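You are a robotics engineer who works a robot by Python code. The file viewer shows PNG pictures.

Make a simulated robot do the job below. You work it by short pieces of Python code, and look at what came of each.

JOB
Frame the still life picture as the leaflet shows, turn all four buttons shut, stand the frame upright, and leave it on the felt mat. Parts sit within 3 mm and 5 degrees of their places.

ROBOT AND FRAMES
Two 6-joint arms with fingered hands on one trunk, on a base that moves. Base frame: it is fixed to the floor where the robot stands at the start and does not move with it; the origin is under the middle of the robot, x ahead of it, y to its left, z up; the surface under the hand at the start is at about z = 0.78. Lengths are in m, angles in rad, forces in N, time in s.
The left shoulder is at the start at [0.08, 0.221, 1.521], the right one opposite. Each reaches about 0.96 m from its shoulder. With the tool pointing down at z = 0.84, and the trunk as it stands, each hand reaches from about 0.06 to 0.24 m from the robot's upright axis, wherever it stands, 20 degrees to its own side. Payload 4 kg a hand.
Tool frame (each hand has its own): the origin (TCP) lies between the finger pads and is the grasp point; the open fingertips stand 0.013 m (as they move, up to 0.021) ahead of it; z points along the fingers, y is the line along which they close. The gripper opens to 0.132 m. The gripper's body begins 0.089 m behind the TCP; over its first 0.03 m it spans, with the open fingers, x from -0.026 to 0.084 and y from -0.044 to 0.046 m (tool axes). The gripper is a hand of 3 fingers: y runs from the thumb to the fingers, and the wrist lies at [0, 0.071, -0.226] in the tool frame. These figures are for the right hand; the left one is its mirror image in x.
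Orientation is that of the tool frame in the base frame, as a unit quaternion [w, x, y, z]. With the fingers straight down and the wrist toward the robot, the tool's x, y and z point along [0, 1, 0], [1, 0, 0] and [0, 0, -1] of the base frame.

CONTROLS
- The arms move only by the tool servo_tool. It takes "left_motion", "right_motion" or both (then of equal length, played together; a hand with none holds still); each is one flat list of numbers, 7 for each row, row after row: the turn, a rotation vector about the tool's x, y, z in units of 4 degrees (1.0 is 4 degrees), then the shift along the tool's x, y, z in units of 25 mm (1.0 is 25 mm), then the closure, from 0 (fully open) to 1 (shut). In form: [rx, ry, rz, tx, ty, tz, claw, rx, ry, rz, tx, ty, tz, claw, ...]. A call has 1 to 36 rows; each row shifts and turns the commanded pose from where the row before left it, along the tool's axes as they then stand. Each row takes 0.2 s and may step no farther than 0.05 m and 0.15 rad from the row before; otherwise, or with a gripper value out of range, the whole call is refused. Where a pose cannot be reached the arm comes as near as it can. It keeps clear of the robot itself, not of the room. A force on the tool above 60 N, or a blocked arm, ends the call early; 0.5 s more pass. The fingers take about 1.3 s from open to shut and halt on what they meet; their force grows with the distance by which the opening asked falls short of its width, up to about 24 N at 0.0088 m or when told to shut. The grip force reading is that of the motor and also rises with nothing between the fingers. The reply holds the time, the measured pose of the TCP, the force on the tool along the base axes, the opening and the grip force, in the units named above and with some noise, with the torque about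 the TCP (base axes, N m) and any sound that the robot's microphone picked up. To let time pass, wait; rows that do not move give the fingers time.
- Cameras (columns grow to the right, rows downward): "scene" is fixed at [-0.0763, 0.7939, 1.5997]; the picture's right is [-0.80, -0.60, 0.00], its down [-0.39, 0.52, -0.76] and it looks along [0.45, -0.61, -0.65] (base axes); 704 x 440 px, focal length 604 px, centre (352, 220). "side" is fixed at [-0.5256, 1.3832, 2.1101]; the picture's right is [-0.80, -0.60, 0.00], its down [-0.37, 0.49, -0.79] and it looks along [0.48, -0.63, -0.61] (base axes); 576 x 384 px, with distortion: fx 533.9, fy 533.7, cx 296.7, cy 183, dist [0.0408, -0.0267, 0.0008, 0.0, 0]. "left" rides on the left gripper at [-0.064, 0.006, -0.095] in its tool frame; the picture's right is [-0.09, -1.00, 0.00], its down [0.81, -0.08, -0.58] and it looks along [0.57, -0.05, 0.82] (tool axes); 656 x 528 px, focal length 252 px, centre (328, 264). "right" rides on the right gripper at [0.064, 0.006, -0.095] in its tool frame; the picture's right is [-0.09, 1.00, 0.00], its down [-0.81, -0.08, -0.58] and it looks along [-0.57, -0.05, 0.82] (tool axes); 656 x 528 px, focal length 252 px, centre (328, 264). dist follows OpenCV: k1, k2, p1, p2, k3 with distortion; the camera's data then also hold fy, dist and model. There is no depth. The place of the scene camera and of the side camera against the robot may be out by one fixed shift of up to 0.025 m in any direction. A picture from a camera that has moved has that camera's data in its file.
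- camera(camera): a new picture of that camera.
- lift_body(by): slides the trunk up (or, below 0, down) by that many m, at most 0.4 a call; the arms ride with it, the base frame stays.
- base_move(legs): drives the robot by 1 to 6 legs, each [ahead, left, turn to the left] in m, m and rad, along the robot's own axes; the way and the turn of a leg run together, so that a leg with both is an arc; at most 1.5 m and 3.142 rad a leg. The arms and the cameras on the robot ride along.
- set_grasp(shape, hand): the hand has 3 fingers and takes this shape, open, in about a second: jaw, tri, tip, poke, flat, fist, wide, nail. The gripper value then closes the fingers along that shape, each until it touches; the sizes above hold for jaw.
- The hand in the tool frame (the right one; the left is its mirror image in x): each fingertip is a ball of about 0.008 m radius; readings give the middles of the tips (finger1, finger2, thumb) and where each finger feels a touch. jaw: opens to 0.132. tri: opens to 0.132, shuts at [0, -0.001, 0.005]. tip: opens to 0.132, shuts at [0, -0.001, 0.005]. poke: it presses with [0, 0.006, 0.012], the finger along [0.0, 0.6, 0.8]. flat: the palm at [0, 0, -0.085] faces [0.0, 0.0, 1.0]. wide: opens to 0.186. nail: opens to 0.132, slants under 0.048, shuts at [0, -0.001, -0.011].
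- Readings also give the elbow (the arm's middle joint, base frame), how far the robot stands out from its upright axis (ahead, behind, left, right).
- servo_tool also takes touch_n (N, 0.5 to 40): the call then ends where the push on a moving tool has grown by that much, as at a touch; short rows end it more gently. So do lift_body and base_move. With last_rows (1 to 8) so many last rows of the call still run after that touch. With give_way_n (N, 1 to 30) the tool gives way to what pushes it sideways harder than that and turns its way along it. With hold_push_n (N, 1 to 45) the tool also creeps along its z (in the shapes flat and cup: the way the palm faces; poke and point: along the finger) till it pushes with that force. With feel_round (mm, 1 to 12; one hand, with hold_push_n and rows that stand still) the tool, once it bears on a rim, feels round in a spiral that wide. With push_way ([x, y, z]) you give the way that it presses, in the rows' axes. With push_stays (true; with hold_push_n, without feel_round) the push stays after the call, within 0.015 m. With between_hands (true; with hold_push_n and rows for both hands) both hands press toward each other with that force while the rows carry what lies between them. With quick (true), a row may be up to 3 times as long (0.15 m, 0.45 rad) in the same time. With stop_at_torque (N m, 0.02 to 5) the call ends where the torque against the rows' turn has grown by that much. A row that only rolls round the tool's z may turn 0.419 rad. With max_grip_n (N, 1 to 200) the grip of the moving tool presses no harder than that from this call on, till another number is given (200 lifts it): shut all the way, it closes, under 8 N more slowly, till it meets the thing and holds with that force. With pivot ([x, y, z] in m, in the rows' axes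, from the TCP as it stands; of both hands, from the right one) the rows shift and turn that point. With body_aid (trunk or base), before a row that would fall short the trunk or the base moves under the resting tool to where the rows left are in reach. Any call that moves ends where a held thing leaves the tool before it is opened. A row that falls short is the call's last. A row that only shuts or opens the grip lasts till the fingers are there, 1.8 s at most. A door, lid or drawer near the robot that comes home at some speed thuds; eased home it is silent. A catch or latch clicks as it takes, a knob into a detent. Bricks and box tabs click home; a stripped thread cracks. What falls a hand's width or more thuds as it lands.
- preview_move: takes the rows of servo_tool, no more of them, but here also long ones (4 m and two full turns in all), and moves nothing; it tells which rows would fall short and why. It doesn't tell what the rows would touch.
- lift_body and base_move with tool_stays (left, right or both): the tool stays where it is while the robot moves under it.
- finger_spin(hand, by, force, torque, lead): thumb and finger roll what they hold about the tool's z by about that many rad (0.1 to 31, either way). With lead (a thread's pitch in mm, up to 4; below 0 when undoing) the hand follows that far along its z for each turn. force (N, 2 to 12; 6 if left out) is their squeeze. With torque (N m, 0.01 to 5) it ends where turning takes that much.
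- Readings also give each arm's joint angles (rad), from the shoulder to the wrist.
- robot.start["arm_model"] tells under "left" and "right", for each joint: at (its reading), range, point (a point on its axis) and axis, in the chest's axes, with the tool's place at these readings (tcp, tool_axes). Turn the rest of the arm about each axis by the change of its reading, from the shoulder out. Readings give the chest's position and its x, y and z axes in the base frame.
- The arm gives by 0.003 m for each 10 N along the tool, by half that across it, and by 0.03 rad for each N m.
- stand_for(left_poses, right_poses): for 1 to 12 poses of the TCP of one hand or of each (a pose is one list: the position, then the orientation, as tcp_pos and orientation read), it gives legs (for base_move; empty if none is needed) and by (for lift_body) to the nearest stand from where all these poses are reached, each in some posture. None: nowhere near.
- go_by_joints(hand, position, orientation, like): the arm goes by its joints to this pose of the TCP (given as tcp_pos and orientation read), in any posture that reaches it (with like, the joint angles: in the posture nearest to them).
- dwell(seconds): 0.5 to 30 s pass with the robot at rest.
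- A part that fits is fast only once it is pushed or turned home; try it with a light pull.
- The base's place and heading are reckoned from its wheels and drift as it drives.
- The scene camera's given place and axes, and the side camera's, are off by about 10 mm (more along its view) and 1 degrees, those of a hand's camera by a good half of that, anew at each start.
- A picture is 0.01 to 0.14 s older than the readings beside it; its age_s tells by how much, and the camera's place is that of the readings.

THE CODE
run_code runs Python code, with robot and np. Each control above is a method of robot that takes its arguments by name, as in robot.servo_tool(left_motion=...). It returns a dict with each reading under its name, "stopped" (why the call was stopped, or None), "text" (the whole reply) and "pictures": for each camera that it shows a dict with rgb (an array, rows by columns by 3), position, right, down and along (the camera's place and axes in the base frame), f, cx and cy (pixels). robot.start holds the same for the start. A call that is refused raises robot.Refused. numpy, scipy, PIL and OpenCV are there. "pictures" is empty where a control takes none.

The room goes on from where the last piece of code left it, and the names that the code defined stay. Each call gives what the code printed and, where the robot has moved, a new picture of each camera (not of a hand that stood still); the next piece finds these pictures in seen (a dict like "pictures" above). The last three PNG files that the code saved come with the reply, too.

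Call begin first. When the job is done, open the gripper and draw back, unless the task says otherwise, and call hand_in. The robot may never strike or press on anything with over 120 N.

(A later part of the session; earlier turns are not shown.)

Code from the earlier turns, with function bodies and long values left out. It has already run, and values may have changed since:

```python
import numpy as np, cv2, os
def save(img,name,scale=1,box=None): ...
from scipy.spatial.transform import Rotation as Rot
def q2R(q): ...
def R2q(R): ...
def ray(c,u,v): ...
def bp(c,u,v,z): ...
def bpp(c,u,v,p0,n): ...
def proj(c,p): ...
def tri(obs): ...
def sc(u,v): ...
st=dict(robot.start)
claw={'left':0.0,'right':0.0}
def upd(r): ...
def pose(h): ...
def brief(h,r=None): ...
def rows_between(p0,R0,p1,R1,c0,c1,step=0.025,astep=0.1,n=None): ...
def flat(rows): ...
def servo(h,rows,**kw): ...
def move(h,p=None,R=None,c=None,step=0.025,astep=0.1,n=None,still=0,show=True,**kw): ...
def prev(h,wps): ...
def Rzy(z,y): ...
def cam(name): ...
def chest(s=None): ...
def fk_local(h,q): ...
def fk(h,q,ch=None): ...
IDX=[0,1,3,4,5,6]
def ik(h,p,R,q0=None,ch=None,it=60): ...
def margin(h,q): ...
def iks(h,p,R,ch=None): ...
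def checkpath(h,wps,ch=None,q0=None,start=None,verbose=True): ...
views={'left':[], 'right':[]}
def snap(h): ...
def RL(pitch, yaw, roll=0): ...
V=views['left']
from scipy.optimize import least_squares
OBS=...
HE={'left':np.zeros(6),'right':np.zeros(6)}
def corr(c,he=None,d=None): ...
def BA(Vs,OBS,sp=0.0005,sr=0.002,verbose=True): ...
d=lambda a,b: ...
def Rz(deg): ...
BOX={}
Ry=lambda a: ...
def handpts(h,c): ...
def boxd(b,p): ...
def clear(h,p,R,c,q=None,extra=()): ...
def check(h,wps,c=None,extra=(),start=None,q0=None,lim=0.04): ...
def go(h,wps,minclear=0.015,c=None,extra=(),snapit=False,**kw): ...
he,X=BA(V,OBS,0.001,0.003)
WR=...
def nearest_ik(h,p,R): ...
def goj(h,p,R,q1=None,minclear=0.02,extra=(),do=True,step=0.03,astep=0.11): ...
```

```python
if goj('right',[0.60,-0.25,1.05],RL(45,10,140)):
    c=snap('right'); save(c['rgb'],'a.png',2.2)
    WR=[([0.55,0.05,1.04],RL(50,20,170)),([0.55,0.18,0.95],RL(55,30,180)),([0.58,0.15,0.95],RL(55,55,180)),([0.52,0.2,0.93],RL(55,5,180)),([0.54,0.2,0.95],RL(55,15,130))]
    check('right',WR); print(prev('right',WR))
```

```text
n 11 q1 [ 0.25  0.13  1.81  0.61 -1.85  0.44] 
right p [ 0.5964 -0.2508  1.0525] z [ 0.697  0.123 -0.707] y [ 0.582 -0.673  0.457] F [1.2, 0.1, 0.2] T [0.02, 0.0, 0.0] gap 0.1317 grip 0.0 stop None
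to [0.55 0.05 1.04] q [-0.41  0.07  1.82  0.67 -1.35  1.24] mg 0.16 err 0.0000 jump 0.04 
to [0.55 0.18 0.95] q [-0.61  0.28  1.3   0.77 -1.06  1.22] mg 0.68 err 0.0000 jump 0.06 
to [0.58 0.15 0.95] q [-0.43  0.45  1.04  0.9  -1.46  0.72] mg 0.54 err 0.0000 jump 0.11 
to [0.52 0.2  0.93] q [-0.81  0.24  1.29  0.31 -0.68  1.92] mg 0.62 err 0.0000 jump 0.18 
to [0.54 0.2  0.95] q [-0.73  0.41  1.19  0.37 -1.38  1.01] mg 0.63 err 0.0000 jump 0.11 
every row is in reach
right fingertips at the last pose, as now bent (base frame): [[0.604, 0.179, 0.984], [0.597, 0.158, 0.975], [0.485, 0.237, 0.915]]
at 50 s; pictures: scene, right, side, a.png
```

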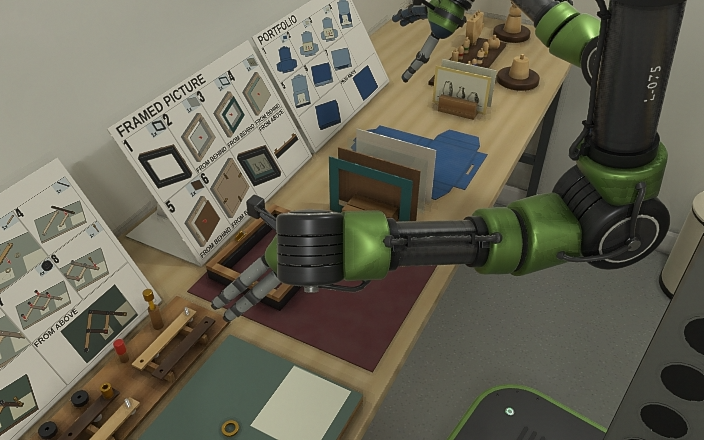

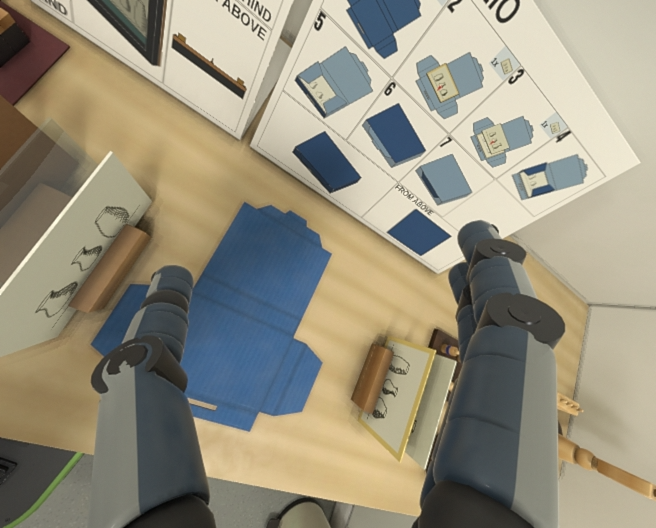

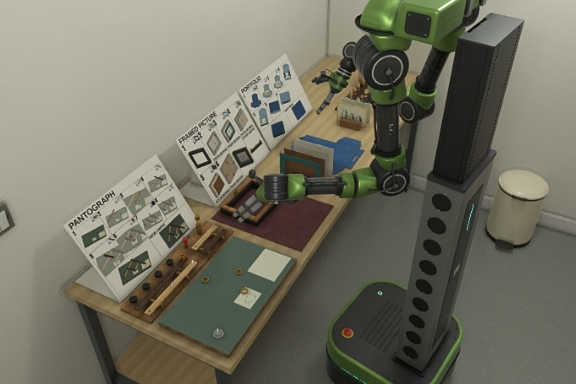

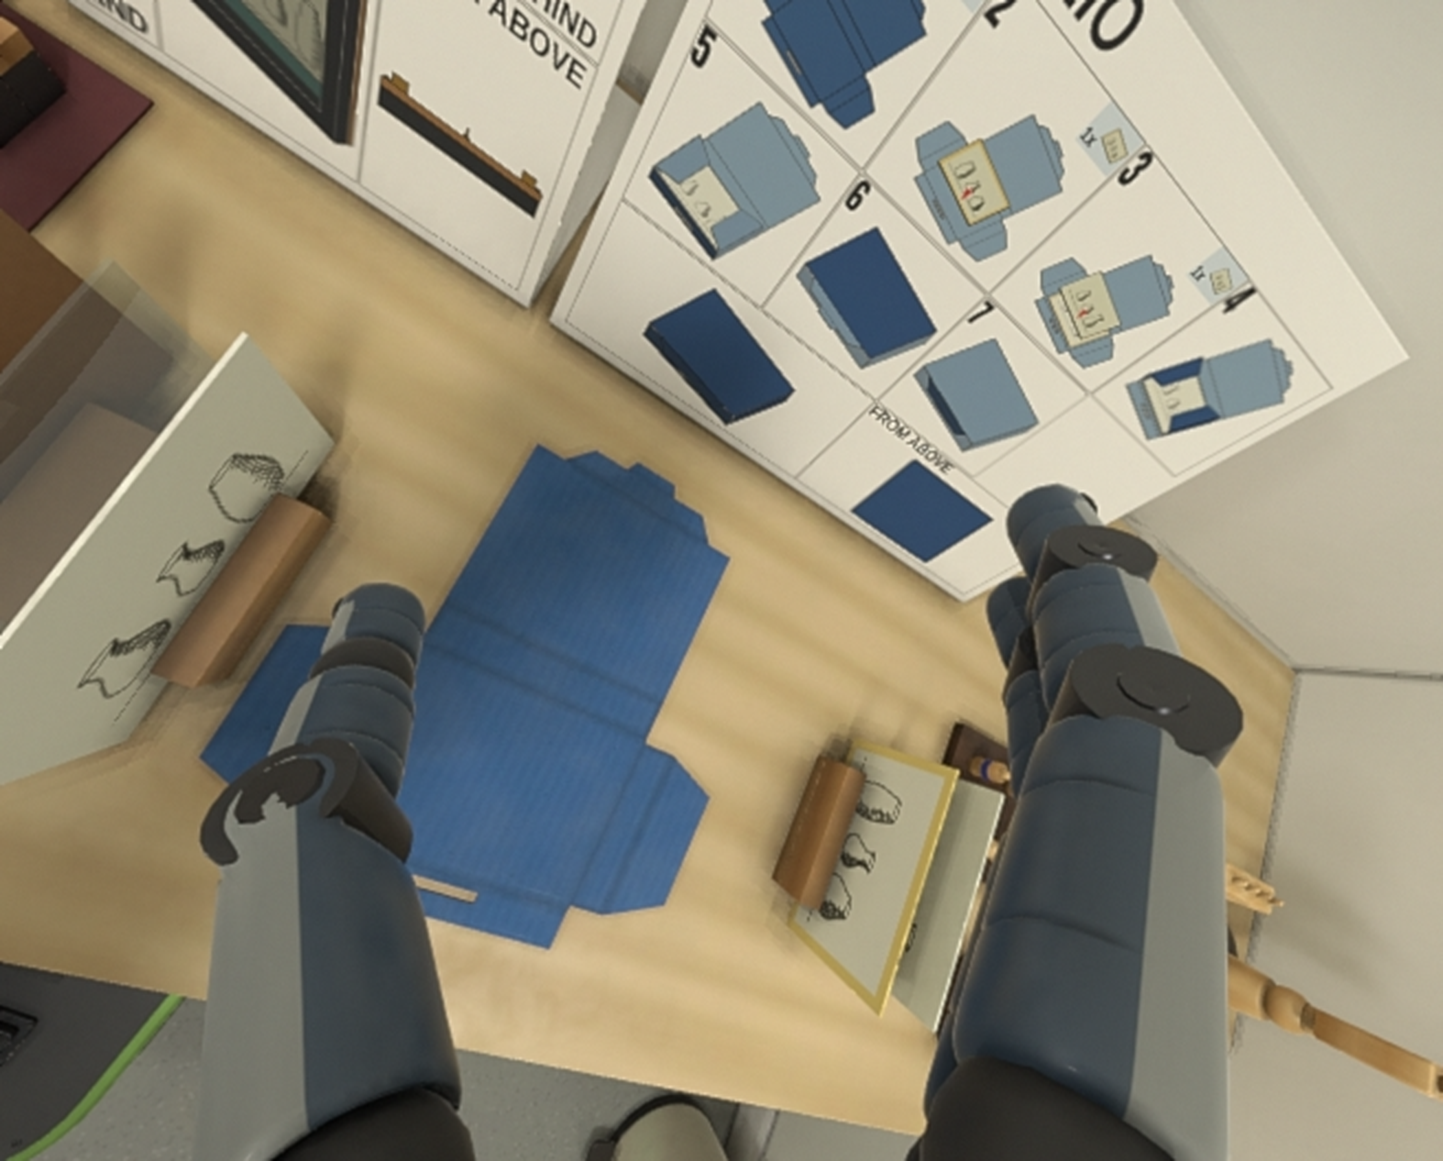

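```python
VR=views['right']
go('right',WR,snapit=True)
save(VR[-4]['rgb'],'a.png',2.2); save(VR[-3]['rgb'],'b.png',2.2); save(VR[-1]['rgb'],'c.png',2.2); print(len(VR))
```

```text
to [0.55 0.05 1.04] q [-0.41  0.07  1.82  0.67 -1.35  1.24] mg 0.16 err 0.0000 jump 0.04 
to [0.55 0.18 0.95] q [-0.61  0.28  1.3   0.77 -1.06  1.22] mg 0.68 err 0.0000 jump 0.06 
to [0.58 0.15 0.95] q [-0.43  0.45  1.04  0.9  -1.46  0.72] mg 0.54 err 0.0000 jump 0.11 
to [0.52 0.2  0.93] q [-0.81  0.24  1.29  0.31 -0.68  1.92] mg 0.62 err 0.0000 jump 0.18 
to [0.54 0.2  0.95] q [-0.73  0.41  1.19  0.37 -1.38  1.01] mg 0.63 err 0.0000 jump 0.11 
right p [0.5516 0.0509 1.0384] z [ 0.603  0.218 -0.767] y [ 0.461 -0.88   0.113] F [0.7, -0.2, 1.1] T [-0.01, -0.03, 0.0] gap 0.1317 grip 0.0 stop None
right p [0.5489 0.1811 0.9525] z [ 0.499  0.284 -0.819] y [ 0.496 -0.868  0.001] F [-0.1, 0.1, 1.0] T [-0.03, 0.01, -0.04] gap 0.1317 grip 0.0 stop None
right p [0.5797 0.1502 0.9508] z [ 0.329  0.476 -0.815] y [ 0.823 -0.567  0.001] F [0.5, 0.6, 0.6] T [-0.02, -0.01, -0.02] gap 0.1317 grip 0.1 stop None
right p [0.5202 0.2003 0.9303] z [ 0.572  0.047 -0.819] y [ 0.083 -0.997  0.001] F [-0.5, -0.2, -0.7] T [0.0, 0.0, 0.0] gap 0.1317 grip 0.1 stop None
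right p [0.5417 0.2003 0.9496] z [ 0.553  0.152 -0.819] y [ 0.775 -0.455  0.438] F [-0.3, 0.6, 0.2] T [0.02, 0.0, -0.02] gap 0.1317 grip 0.0 stop None
6
at 63 s; pictures: scene, right, side, a.png, b.png, c.png
```

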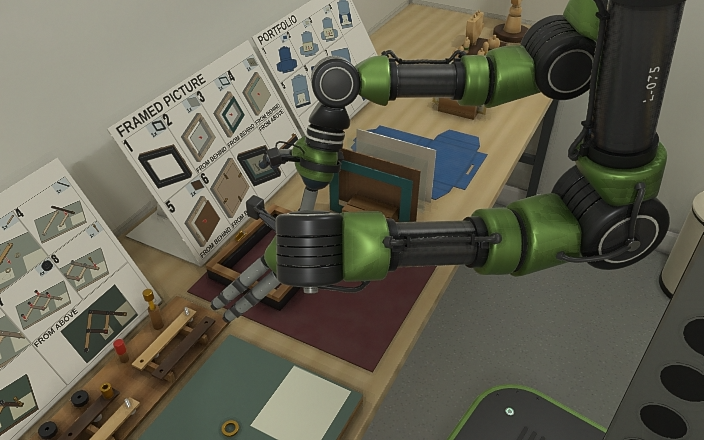

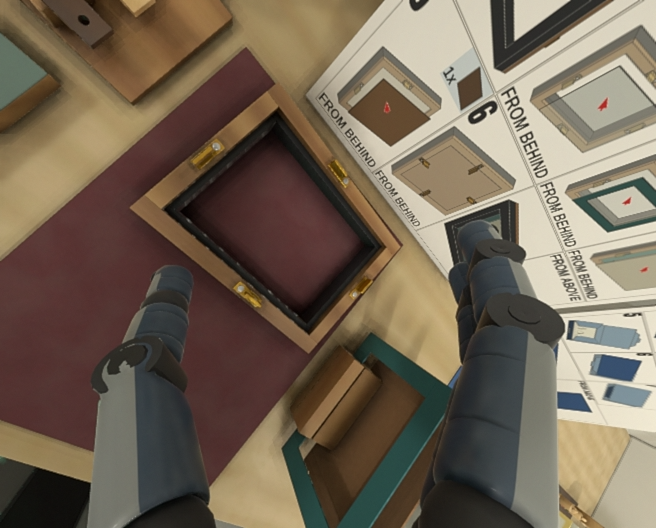

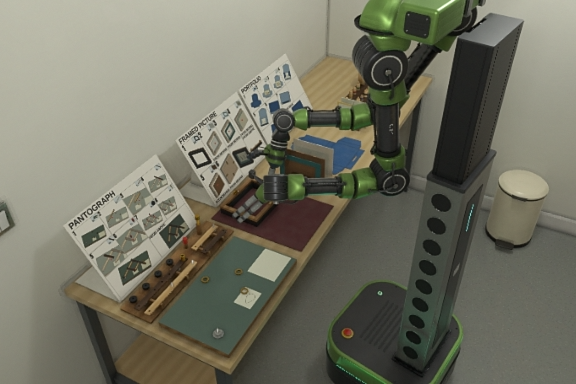

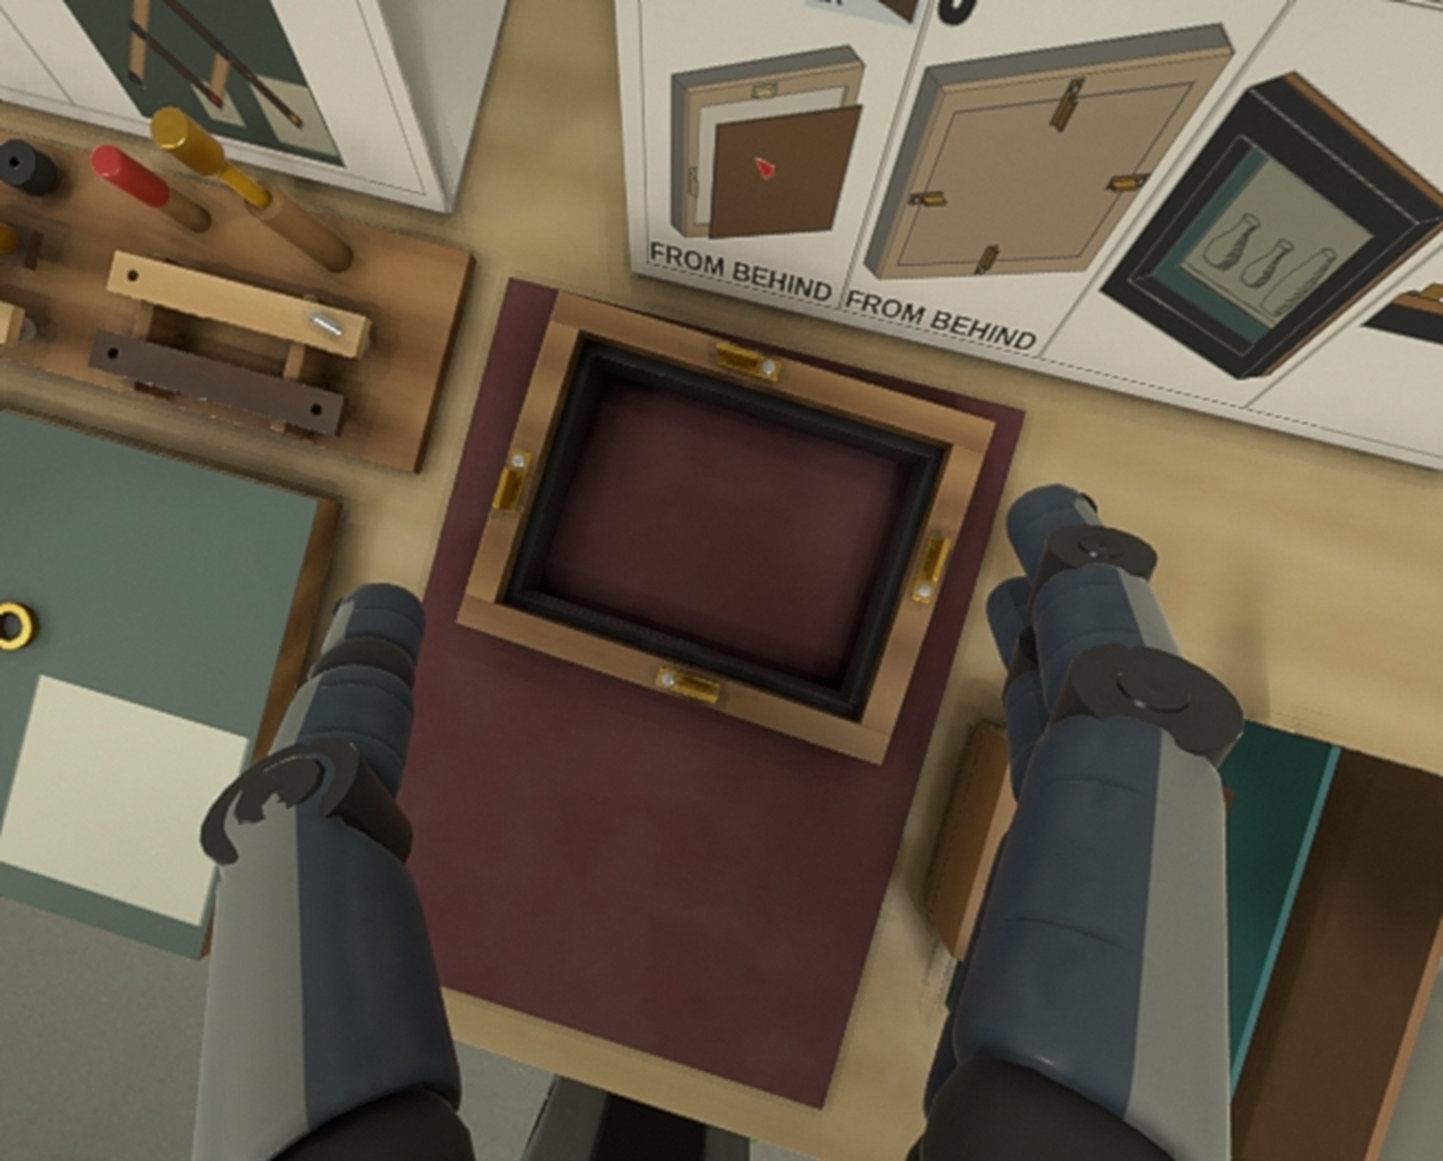

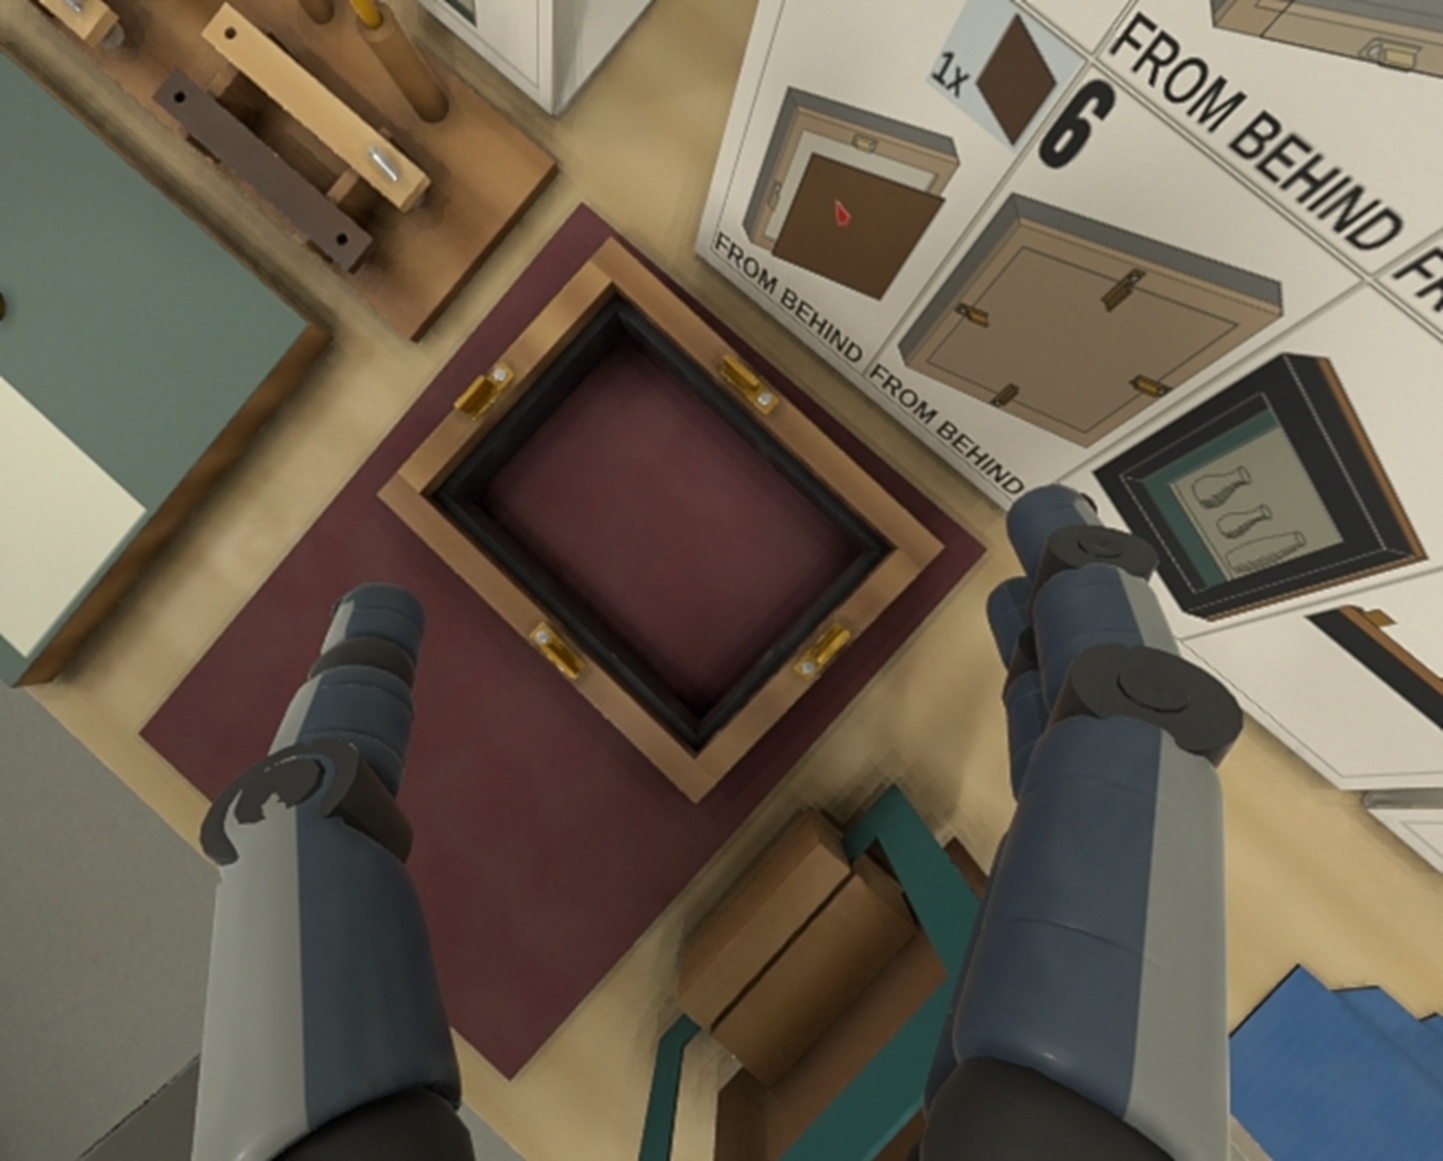

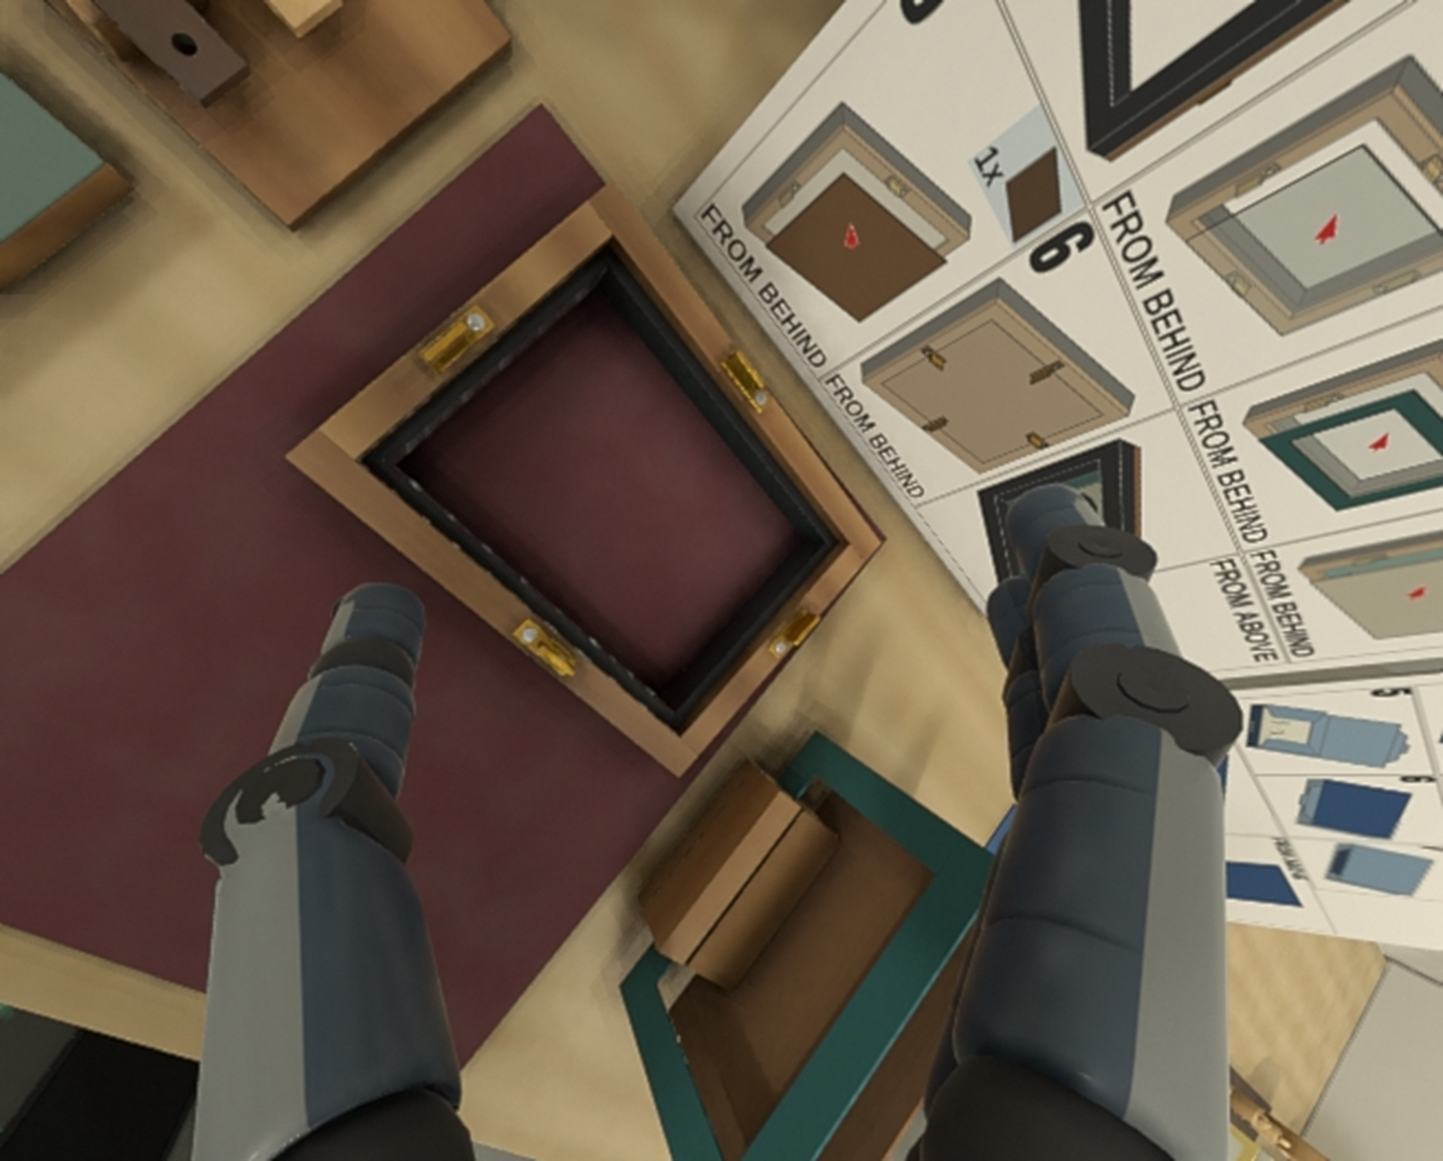

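```python
OBSR={2:dict(sF2=(768,367),sL2=(517,461),sR2=(925,590),sN2=(668,680),oFL2=(558,289),oFR2=(995,423),oNL2=(457,623),oNR2=(881,766),iFL2=(580,331),iFR2=(951,445),iNL2=(496,602),iNR2=(862,722),mFL=(509,278),mFR=(1025,411),mNR=(822,1110),hole=(316,409)),
3:dict(sF2=(765,399),sL2=(499,374),sR2=(809,666),sN2=(543,637),oFL2=(611,235),oFR2=(944,546),oNL2=(377,494),oNR2=(696,804),iFL2=(612,280),iFR2=(895,547),iNL2=(423,495),iNR2=(697,756),mFL=(583,202),mFR=(986,549),mNR=(510,1081),hole=(342,239)),
5:dict(sF2=(761,398),sL2=(476,322),sR2=(780,647),sN2=(529,635),oFL2=(609,181),oFR2=(882,543),oNL2=(285,456),oNR2=(680,778),iFL2=(611,237),iFR2=(846,541),iNL2=(360,459),iNR2=(680,735),mFL=(541,103),hole=(184,43)),
0:dict(mFR=(153,103),pF=(246,334))}
def BA2(items,sp=0.0008,sr=0.002):
    names=sorted({n for c,o in items for n in o if sum(n in oo for _,oo in items)>1}); m=len(items)
    X0=[tri([(corr(c),o[n][0]/2.2,o[n][1]/2.2) for c,o in items if n in o])[0] for n in names]
    ix={n:i for i,n in enumerate(names)}
    def res(x):
        D=x[12:12+6*m].reshape(-1,6); X=x[12+6*m:].reshape(-1,3); r=[]
        for k,(c0,o) in enumerate(items):
            c=corr(c0,x[:6] if c0['hand']=='left' else x[6:12],D[k])
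            ns=[n for n in o if n in ix]; d=X[[ix[n] for n in ns]]-c['position']; z=d@c['along']
            uv=np.c_[c['cx']+c['f']*(d@c['right'])/z,c['cy']+c['f']*(d@c['down'])/z]
            r+=list(((uv-np.array([o[n] for n in ns])/2.2)/0.4).ravel())
        return np.r_[r,x[:3]/0.005,x[3:6]/0.01,x[6:9]/0.005,x[9:12]/0.01,(D[:,:3]/sp).ravel(),(D[:,3:]/sr).ravel()]
    s=least_squares(res,np.r_[HE['left'],HE['right'],np.zeros(6*m),np.ravel(X0)],loss='soft_l1',x_scale=0.001,max_nfev=40)
    print('he',s.x[:12],'\nsd',np.sqrt(np.diag(np.linalg.inv(s.jac.T@s.jac)))[:12],'rms',np.sqrt(np.mean(s.fun[:-12-6*m]**2))*0.4); print(s.x[12:12+6*m].reshape(-1,6)[-5:]*1000)
    return s.x[:6],s.x[6:12],dict(zip(names,s.x[12+6*m:].reshape(-1,3)))
items=[(V[i],o) for i,o in OBS.items()]+[(VR[i],o) for i,o in OBSR.items()]
HE['left'],HE['right'],X=BA2(items)
for n in X:
    if n.endswith('2') or n[0] in 'mtbgp': print(n,X[n])
FC=np.mean([X[n+'2'] for n in ('oFL','oFR','oNL','oNR','iFL','iFR','iNL','iNR')],0)
v=X['oFL2']-X['oFR2']+X['oNL2']-X['oNR2']+X['iFL2']-X['iFR2']+X['iNL2']-X['iNR2']; FY=np.degrees(np.arctan2(-v[0],v[1])); print('FC',FC,FY)
for n in X:
    if n.endswith('2'): print(n,(Rz(FY).T@(X[n]-FC)*1000).round(1))
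# ledge: outer corner and inner corner
print('ledge outer FL',(Rz(FY).T@(tri([(corr(V[16]),544/2.2,86/2.2),(corr(V[13]),693/2.2,481/2.2),(corr(V[14]),563/2.2,338/2.2)])[0]-FC)*1000))
print('ledge inner FL',(Rz(FY).T@(tri([(corr(V[16]),565/2.2,110/2.2),(corr(V[13]),703/2.2,476/2.2),(corr(V[14]),581/2.2,339/2.2)])[0]-FC)*1000))
```

```text
he [ 0.0036  0.0037 -0.0091 -0.0089 -0.0086  0.0002  0.0028 -0.0084 -0.0075 -0.005   0.0086  0.0021] 
sd [0.0006 0.0011 0.0013 0.002  0.002  0.002  0.0011 0.0011 0.0014 0.0024 0.0031 0.0022] rms 0.3471404024813863
[[ 0.1928 -0.0679 -0.3176  0.2873 -0.5445  2.9217]
 [ 0.0514 -0.1403 -0.6316  0.7085  0.2771  0.3055]
 [-0.2842 -0.025  -0.1741 -0.7998 -0.1967  1.8249]
 [ 0.2643  0.3878  0.7069 -0.1083 -0.7169 -0.8971]
 [-0.1824  0.1459  0.1518  0.5322 -0.4309 -0.5484]]
bF [ 0.5912 -0.0169  0.9243]
bN [ 0.4146 -0.0469  0.9245]
gF [ 0.5975 -0.0563  0.9241]
gN [ 0.4205 -0.0866  0.9253]
gNb [ 0.4218 -0.0867  0.7927]
iFL2 [0.6294 0.2957 0.8171]
iFR2 [0.6522 0.1173 0.8187]
iNL2 [0.4963 0.2779 0.8164]
iNR2 [0.5198 0.0977 0.8153]
mFL [0.6491 0.3594 0.7814]
mFR [0.6967 0.0825 0.7819]
mNR [0.3215 0.0183 0.7819]
oFL2 [0.6423 0.3125 0.8164]
oFR2 [0.6698 0.1036 0.8175]
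oNL2 [0.4792 0.2911 0.8157]
oNR2 [0.5071 0.0823 0.8174]
pF [ 0.604  -0.0963  0.9248]
pN [ 0.4274 -0.1266  0.9242]
pNb [ 0.4294 -0.1268  0.7928]
sF2 [0.6493 0.2073 0.8199]
sL2 [0.5615 0.2947 0.8204]
sN2 [0.4999 0.1875 0.8198]
sR2 [0.5877 0.0996 0.8197]
tF [0.5844 0.0204 0.9247]
tN [ 0.4079 -0.0101  0.9248]
tNb [ 0.4085 -0.0077  0.79  ]
FC [0.5745 0.1973 0.8168] 7.461469724682537
iFL2 [67.2 90.5  0.3]
iFR2 [ 66.7 -89.4   1.9]
iNL2 [-67.1  90.1  -0.4]
iNR2 [-67.2 -91.6  -1.5]
oFL2 [ 82.2 105.5  -0.5]
oFR2 [  82.3 -105.2    0.7]
oNL2 [-82.3 105.4  -1.2]
oNR2 [ -81.8 -105.3    0.6]
sF2 [75.5  0.2  3.1]
sL2 [-0.3 98.3  3.6]
sN2 [-75.2  -0.    3. ]
sR2 [  0.3 -98.6   2.9]
ledge outer FL [68.4136 91.2372 -9.9626]
ledge inner FL [ 62.5217  85.365  -11.0504]
at 63 s; pictures: none, as the robot has not moved
```

```python
FC[2]=0.8165
RPARK=([0.56,-0.28,1.05],RL(50,15,160))
go('right',[([0.55,0.08,1.05],RL(50,20,160)),RPARK])
go('left',[([0.46,0.25,0.95],RL(40,8,45)),([0.46,0.22,0.92],RL(18,7.5,90))],c=0.6)
r=move('left',c=1.0,n=2,still=3); print(r['text'])
c=snap('left'); save(c['rgb'],'a.png',2.2); s=cam('scene'); u,v=proj(s,pose('left')[0]); save(s['rgb'],'b.png',6,(u-60,v-70,u+130,v+70))
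```

```text
to [0.55 0.08 1.05] q [-0.48  0.14  1.78  0.6  -1.45  1.19] mg 0.56 err 0.0000 jump 0.08 
to [ 0.56 -0.28  1.05] q [ 0.39  0.1   1.83  0.81 -1.94  0.64] mg 0.06 err 0.0000 jump 0.04 
right p [0.5491 0.0801 1.0479] z [ 0.6    0.213 -0.771] y [ 0.565 -0.795  0.22 ] F [-0.3, 0.4, 0.0] T [-0.04, 0.01, -0.02] gap 0.1317 grip 0.0 stop None
right p [ 0.5611 -0.2806  1.0525] z [ 0.619  0.169 -0.767] y [ 0.497 -0.841  0.216] F [-0.3, 0.0, -0.3] T [0.01, -0.03, -0.01] gap 0.1317 grip 0.0 stop None
to [0.46 0.25 0.95] q [ 0.24 -0.37  1.98  0.52 -1.36  0.42] mg 0.35 err 0.0000 jump 0.07 
to [0.46 0.22 0.92] q [-0.14 -0.46  1.81 -0.19 -0.82  0.36] mg 0.59 err 0.0000 jump 0.09 
left p [0.4616 0.2498 0.9503] z [ 0.758  0.114 -0.642] y [0.349 0.761 0.547] F [0.7, 0.5, -0.3] T [-0.03, 0.01, 0.0] gap 0.0507 grip 0.0 stop None
left p [0.4605 0.2196 0.9209] z [ 0.945  0.12  -0.305] y [0.302 0.045 0.952] F [0.1, -0.7, 0.7] T [-0.03, -0.02, -0.05] gap 0.0528 grip 0.2 stop None
left p [0.46   0.2193 0.9198] z [ 0.945  0.12  -0.305] y [0.302 0.045 0.952] F [-0.6, 0.1, -0.4] T [-0.05, -0.03, 0.0] gap 0.0 grip 23.6 stop None
clock: 77.4
left_tcp_pos: [0.46, 0.2193, 0.9198]
left_orientation: [0.391, 0.532, 0.608, 0.441]
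left_contact_force: [-0.6, 0.1, -0.4]
left_mean force: [0.03, 0.09, 0.01]
left_ft_torque: [-0.05, -0.03, 0.0]
left_finger_gap: 0.0
left_grasp_force: 23.6
left_shape: jaw
left_fingertips: [[-0.0123, 0.0028, 0.0035], [0.0119, 0.0031, 0.0039], [0.0, -0.0004, 0.0025]]
left_joint angles: [-0.131, -0.469, 0.0, 1.819, -0.185, -0.808, 0.356]
left_elbow: [-0.0548, 0.2399, 1.1694]
right_tcp_pos: [0.5611, -0.2805, 1.0523]
right_orientation: [0.014, 0.897, 0.281, 0.341]
right_contact_force: [0.1, -0.3, -0.1]
right_mean force: [0.04, 0.03, 0.1]
right_ft_torque: [0.01, 0.03, 0.0]
right_finger_gap: 0.1317
right_grasp_force: 0.1
right_shape: jaw
right_fingertips: [[0.0116, 0.0728, 0.0051], [-0.0124, 0.0738, 0.0052], [-0.0001, -0.0754, 0.004]]
right_joint angles: [0.398, 0.094, 0.0, 1.848, 0.817, -1.951, 0.642]
right_elbow: [0.1474, -0.2456, 1.1527]
left joints allow a turn about the tool's z of: [3.142, -2.618]
trunk travel left (down, up): [-0.773, 0.067]
robot x, y, heading: [0.0005, 0.002, -0.003]
stands out: [0.621, 0.29, 0.301, 0.438]
chest position: [0.002, 0.0, 1.5201]
chest axes: [[1.0, 0.0, -0.0012], [0.0, 1.0, 0.0003], [0.0012, -0.0003, 1.0]]
at 79 s; pictures: scene, right, left, side, a.png, b.png
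```

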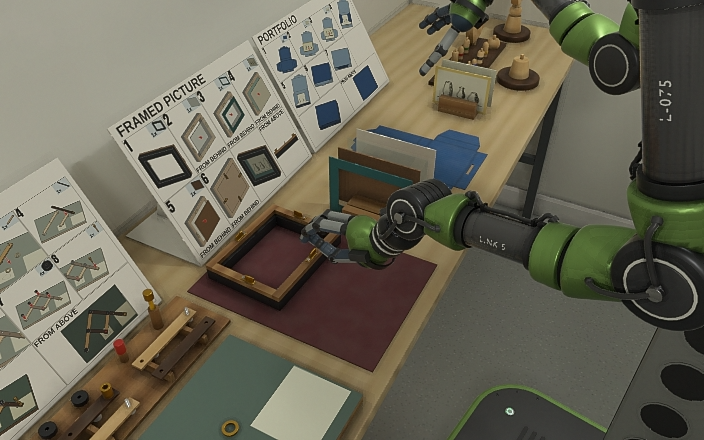

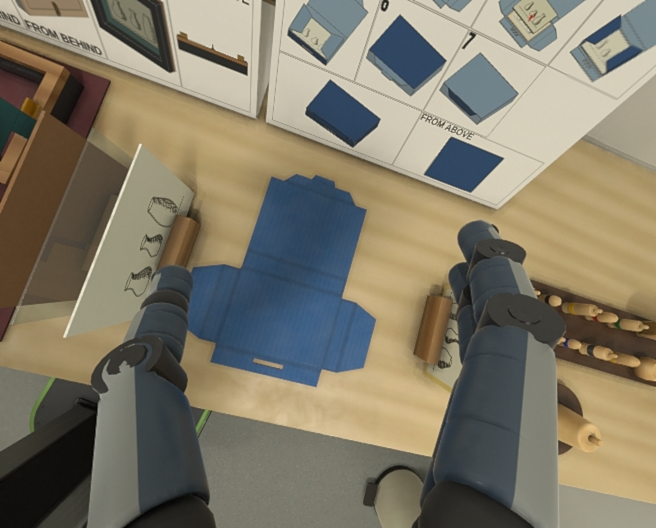

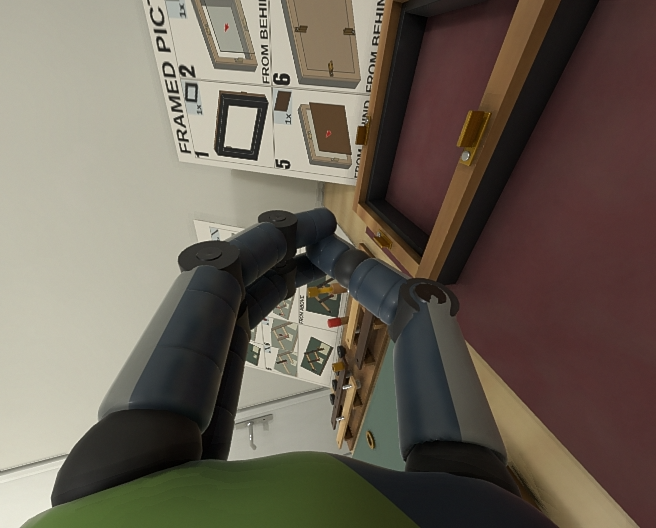

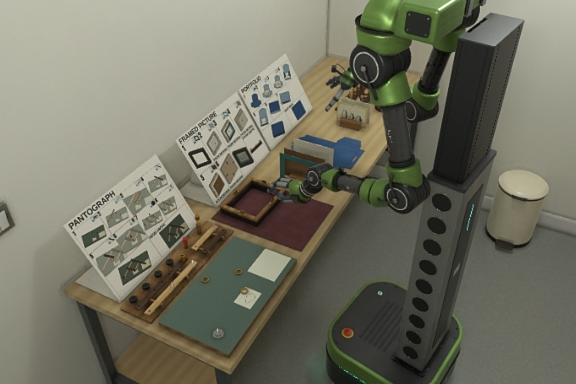

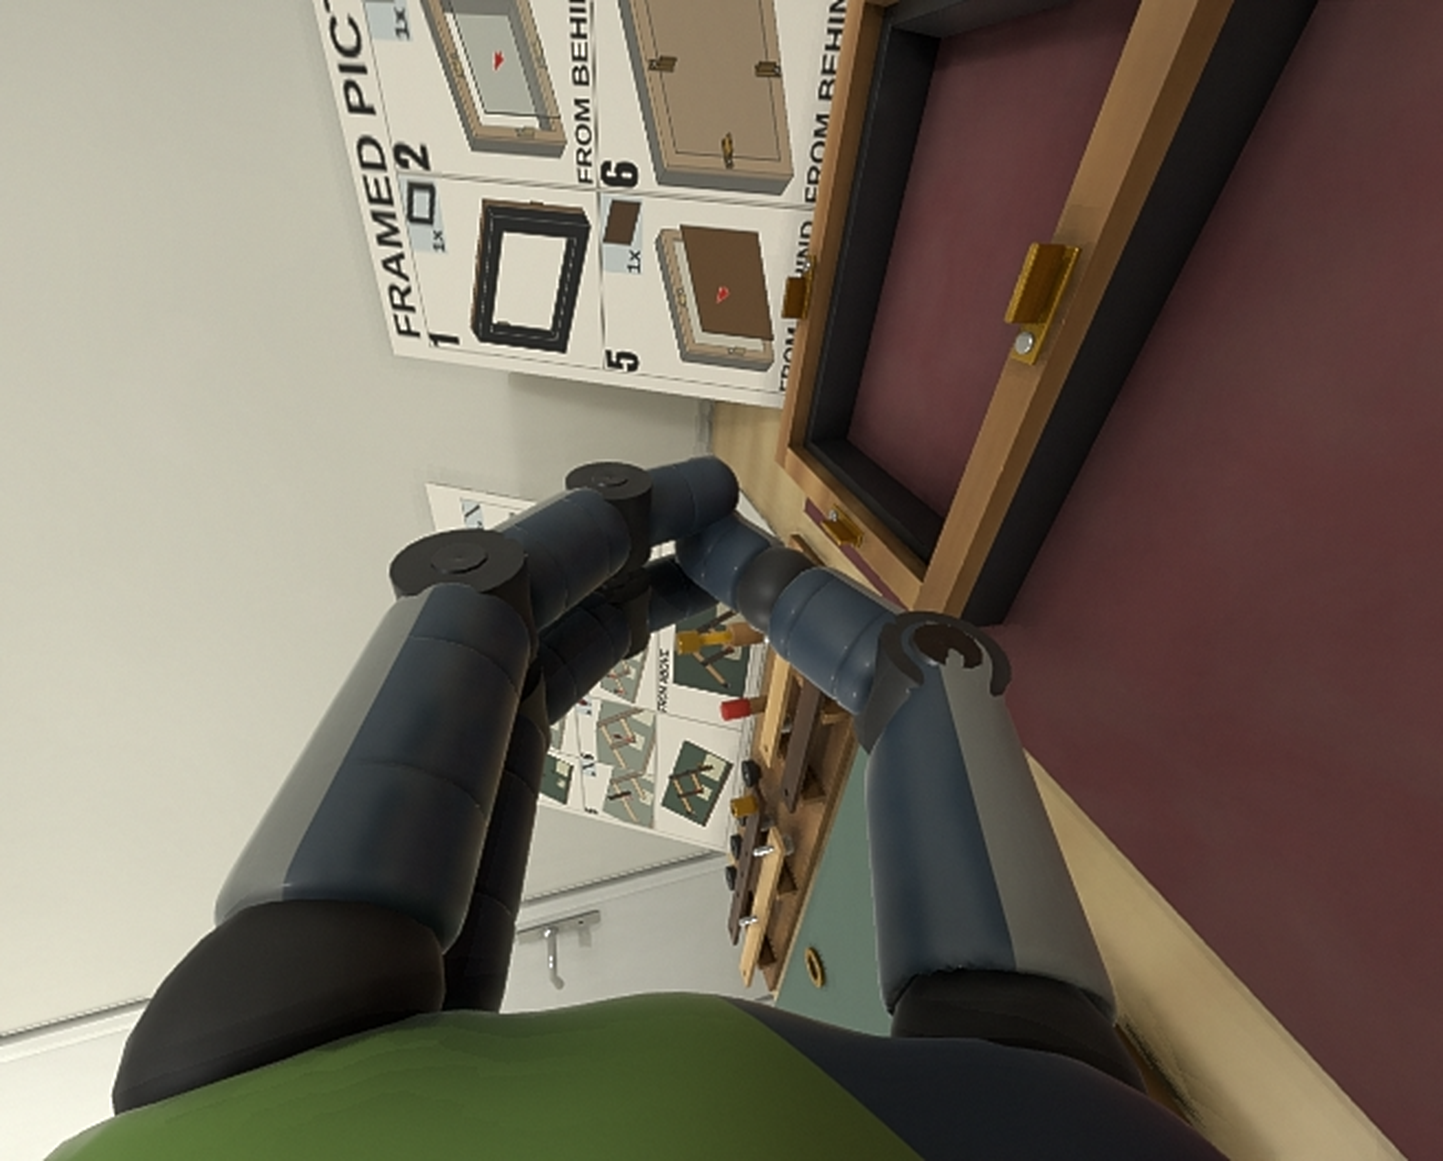

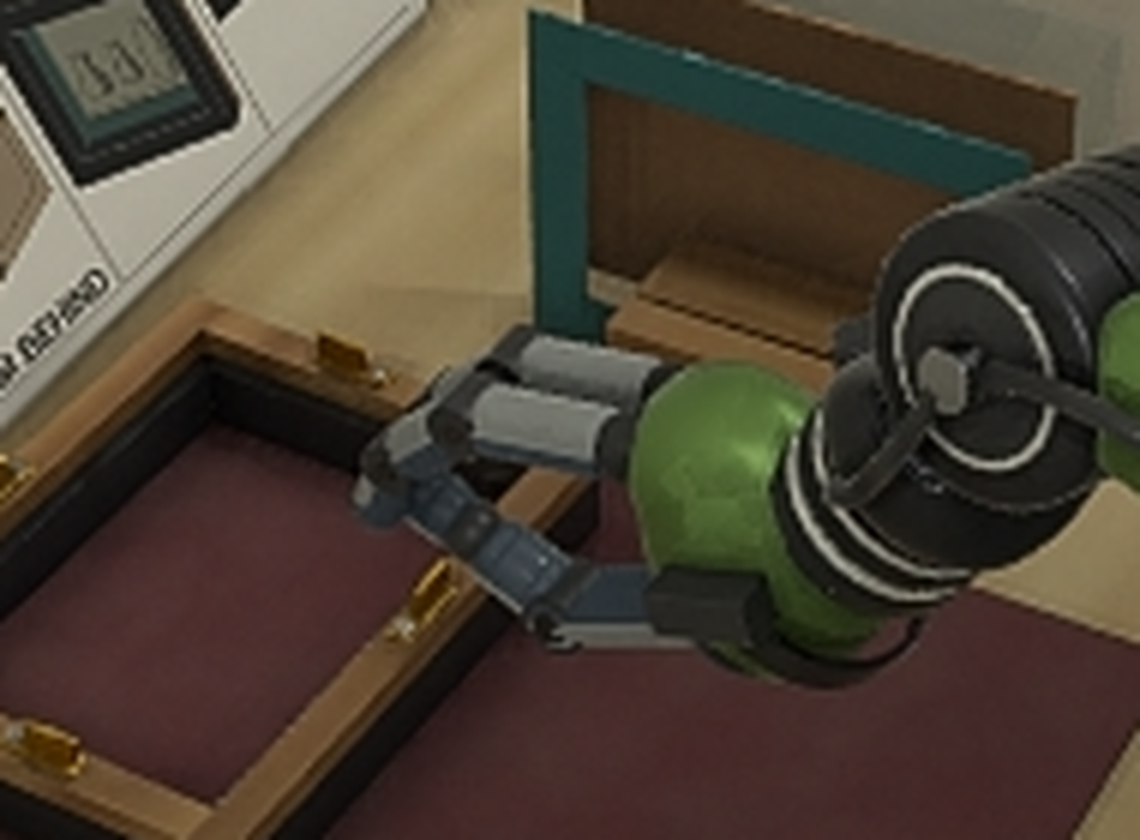

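```python
prof={}
ims=[]
for cl in (0.9,0.8,0.65,0.5,0.3):
    r=move('left',c=cl,n=1,still=4,show=False); c=snap('left'); prof[cl]=(c,st['left_fingertips'],st['left_finger_gap'])
    print(cl,st['left_finger_gap'],st['left_fingertips'])
def toolview(c,x0=0.0,ylim=(-0.09,0.09),zlim=(-0.08,0.03),res=0.0003):
    # rectify the picture onto the tool plane x=x0; columns: z, rows: -y
    cc=corr(c); p,R=c['tcp']
    zs=np.arange(zlim[0],zlim[1],res); ys=np.arange(ylim[1],ylim[0],-res)
    Z,Y=np.meshgrid(zs,ys); Pw=p+np.stack([np.full_like(Z,x0),Y,Z],-1)@R.T
    d=Pw-cc['position']; zz=d@cc['along']
    u=cc['cx']+cc['f']*(d@cc['right'])/zz-0.5; v=cc['cy']+cc['f']*(d@cc['down'])/zz-0.5
    im=cv2.remap(np.ascontiguousarray(c['rgb']),u.astype(np.float32),v.astype(np.float32),cv2.INTER_CUBIC)
    im=(255*(im/255.)**0.7).astype(np.uint8)
    f=lambda y,z:(int(round((z-zlim[0])/res)),int(round((ylim[1]-y)/res)))
    for y in np.arange(-0.08,0.081,0.01):
        for z in np.arange(-0.07,0.021,0.01): cv2.circle(im,f(y,z),1,(255,255,0) if abs(y)>1e-6 and abs(z)>1e-6 else (255,0,0),-1)
    return im,f
for cl in prof:
    im,f=toolview(prof[cl][0],0,(-0.08,0.03)); t=prof[cl][1][2]; cv2.circle(im,f(t[1],t[2]),int(0.008/0.0003),(0,255,0),1); ims.append(im)
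ims.append(np.zeros_like(ims[0]))
save(np.vstack([np.hstack(ims[:3]),np.hstack(ims[3:])]),'a.png',1.4)
```

```text
0.9 0.0134 [[-0.0121, 0.0155, 0.0054], [0.0123, 0.0149, 0.005], [-0.0004, -0.0161, 0.0044]]
0.8 0.0264 [[-0.0118, 0.0212, 0.0047], [0.0114, 0.0209, 0.0054], [0.0004, -0.0234, 0.0046]]
0.65 0.0463 [[-0.0109, 0.0307, 0.0047], [0.0127, 0.0318, 0.0053], [-0.0002, -0.0322, 0.0039]]
0.5 0.0654 [[-0.0115, 0.0412, 0.0051], [0.0118, 0.0415, 0.0056], [0.0009, -0.0417, 0.0037]]
0.3 0.0924 [[-0.0113, 0.0545, 0.0046], [0.0119, 0.0537, 0.0047], [0.0001, -0.0545, 0.0041]]
at 89 s; pictures: scene, left, side, a.png
```

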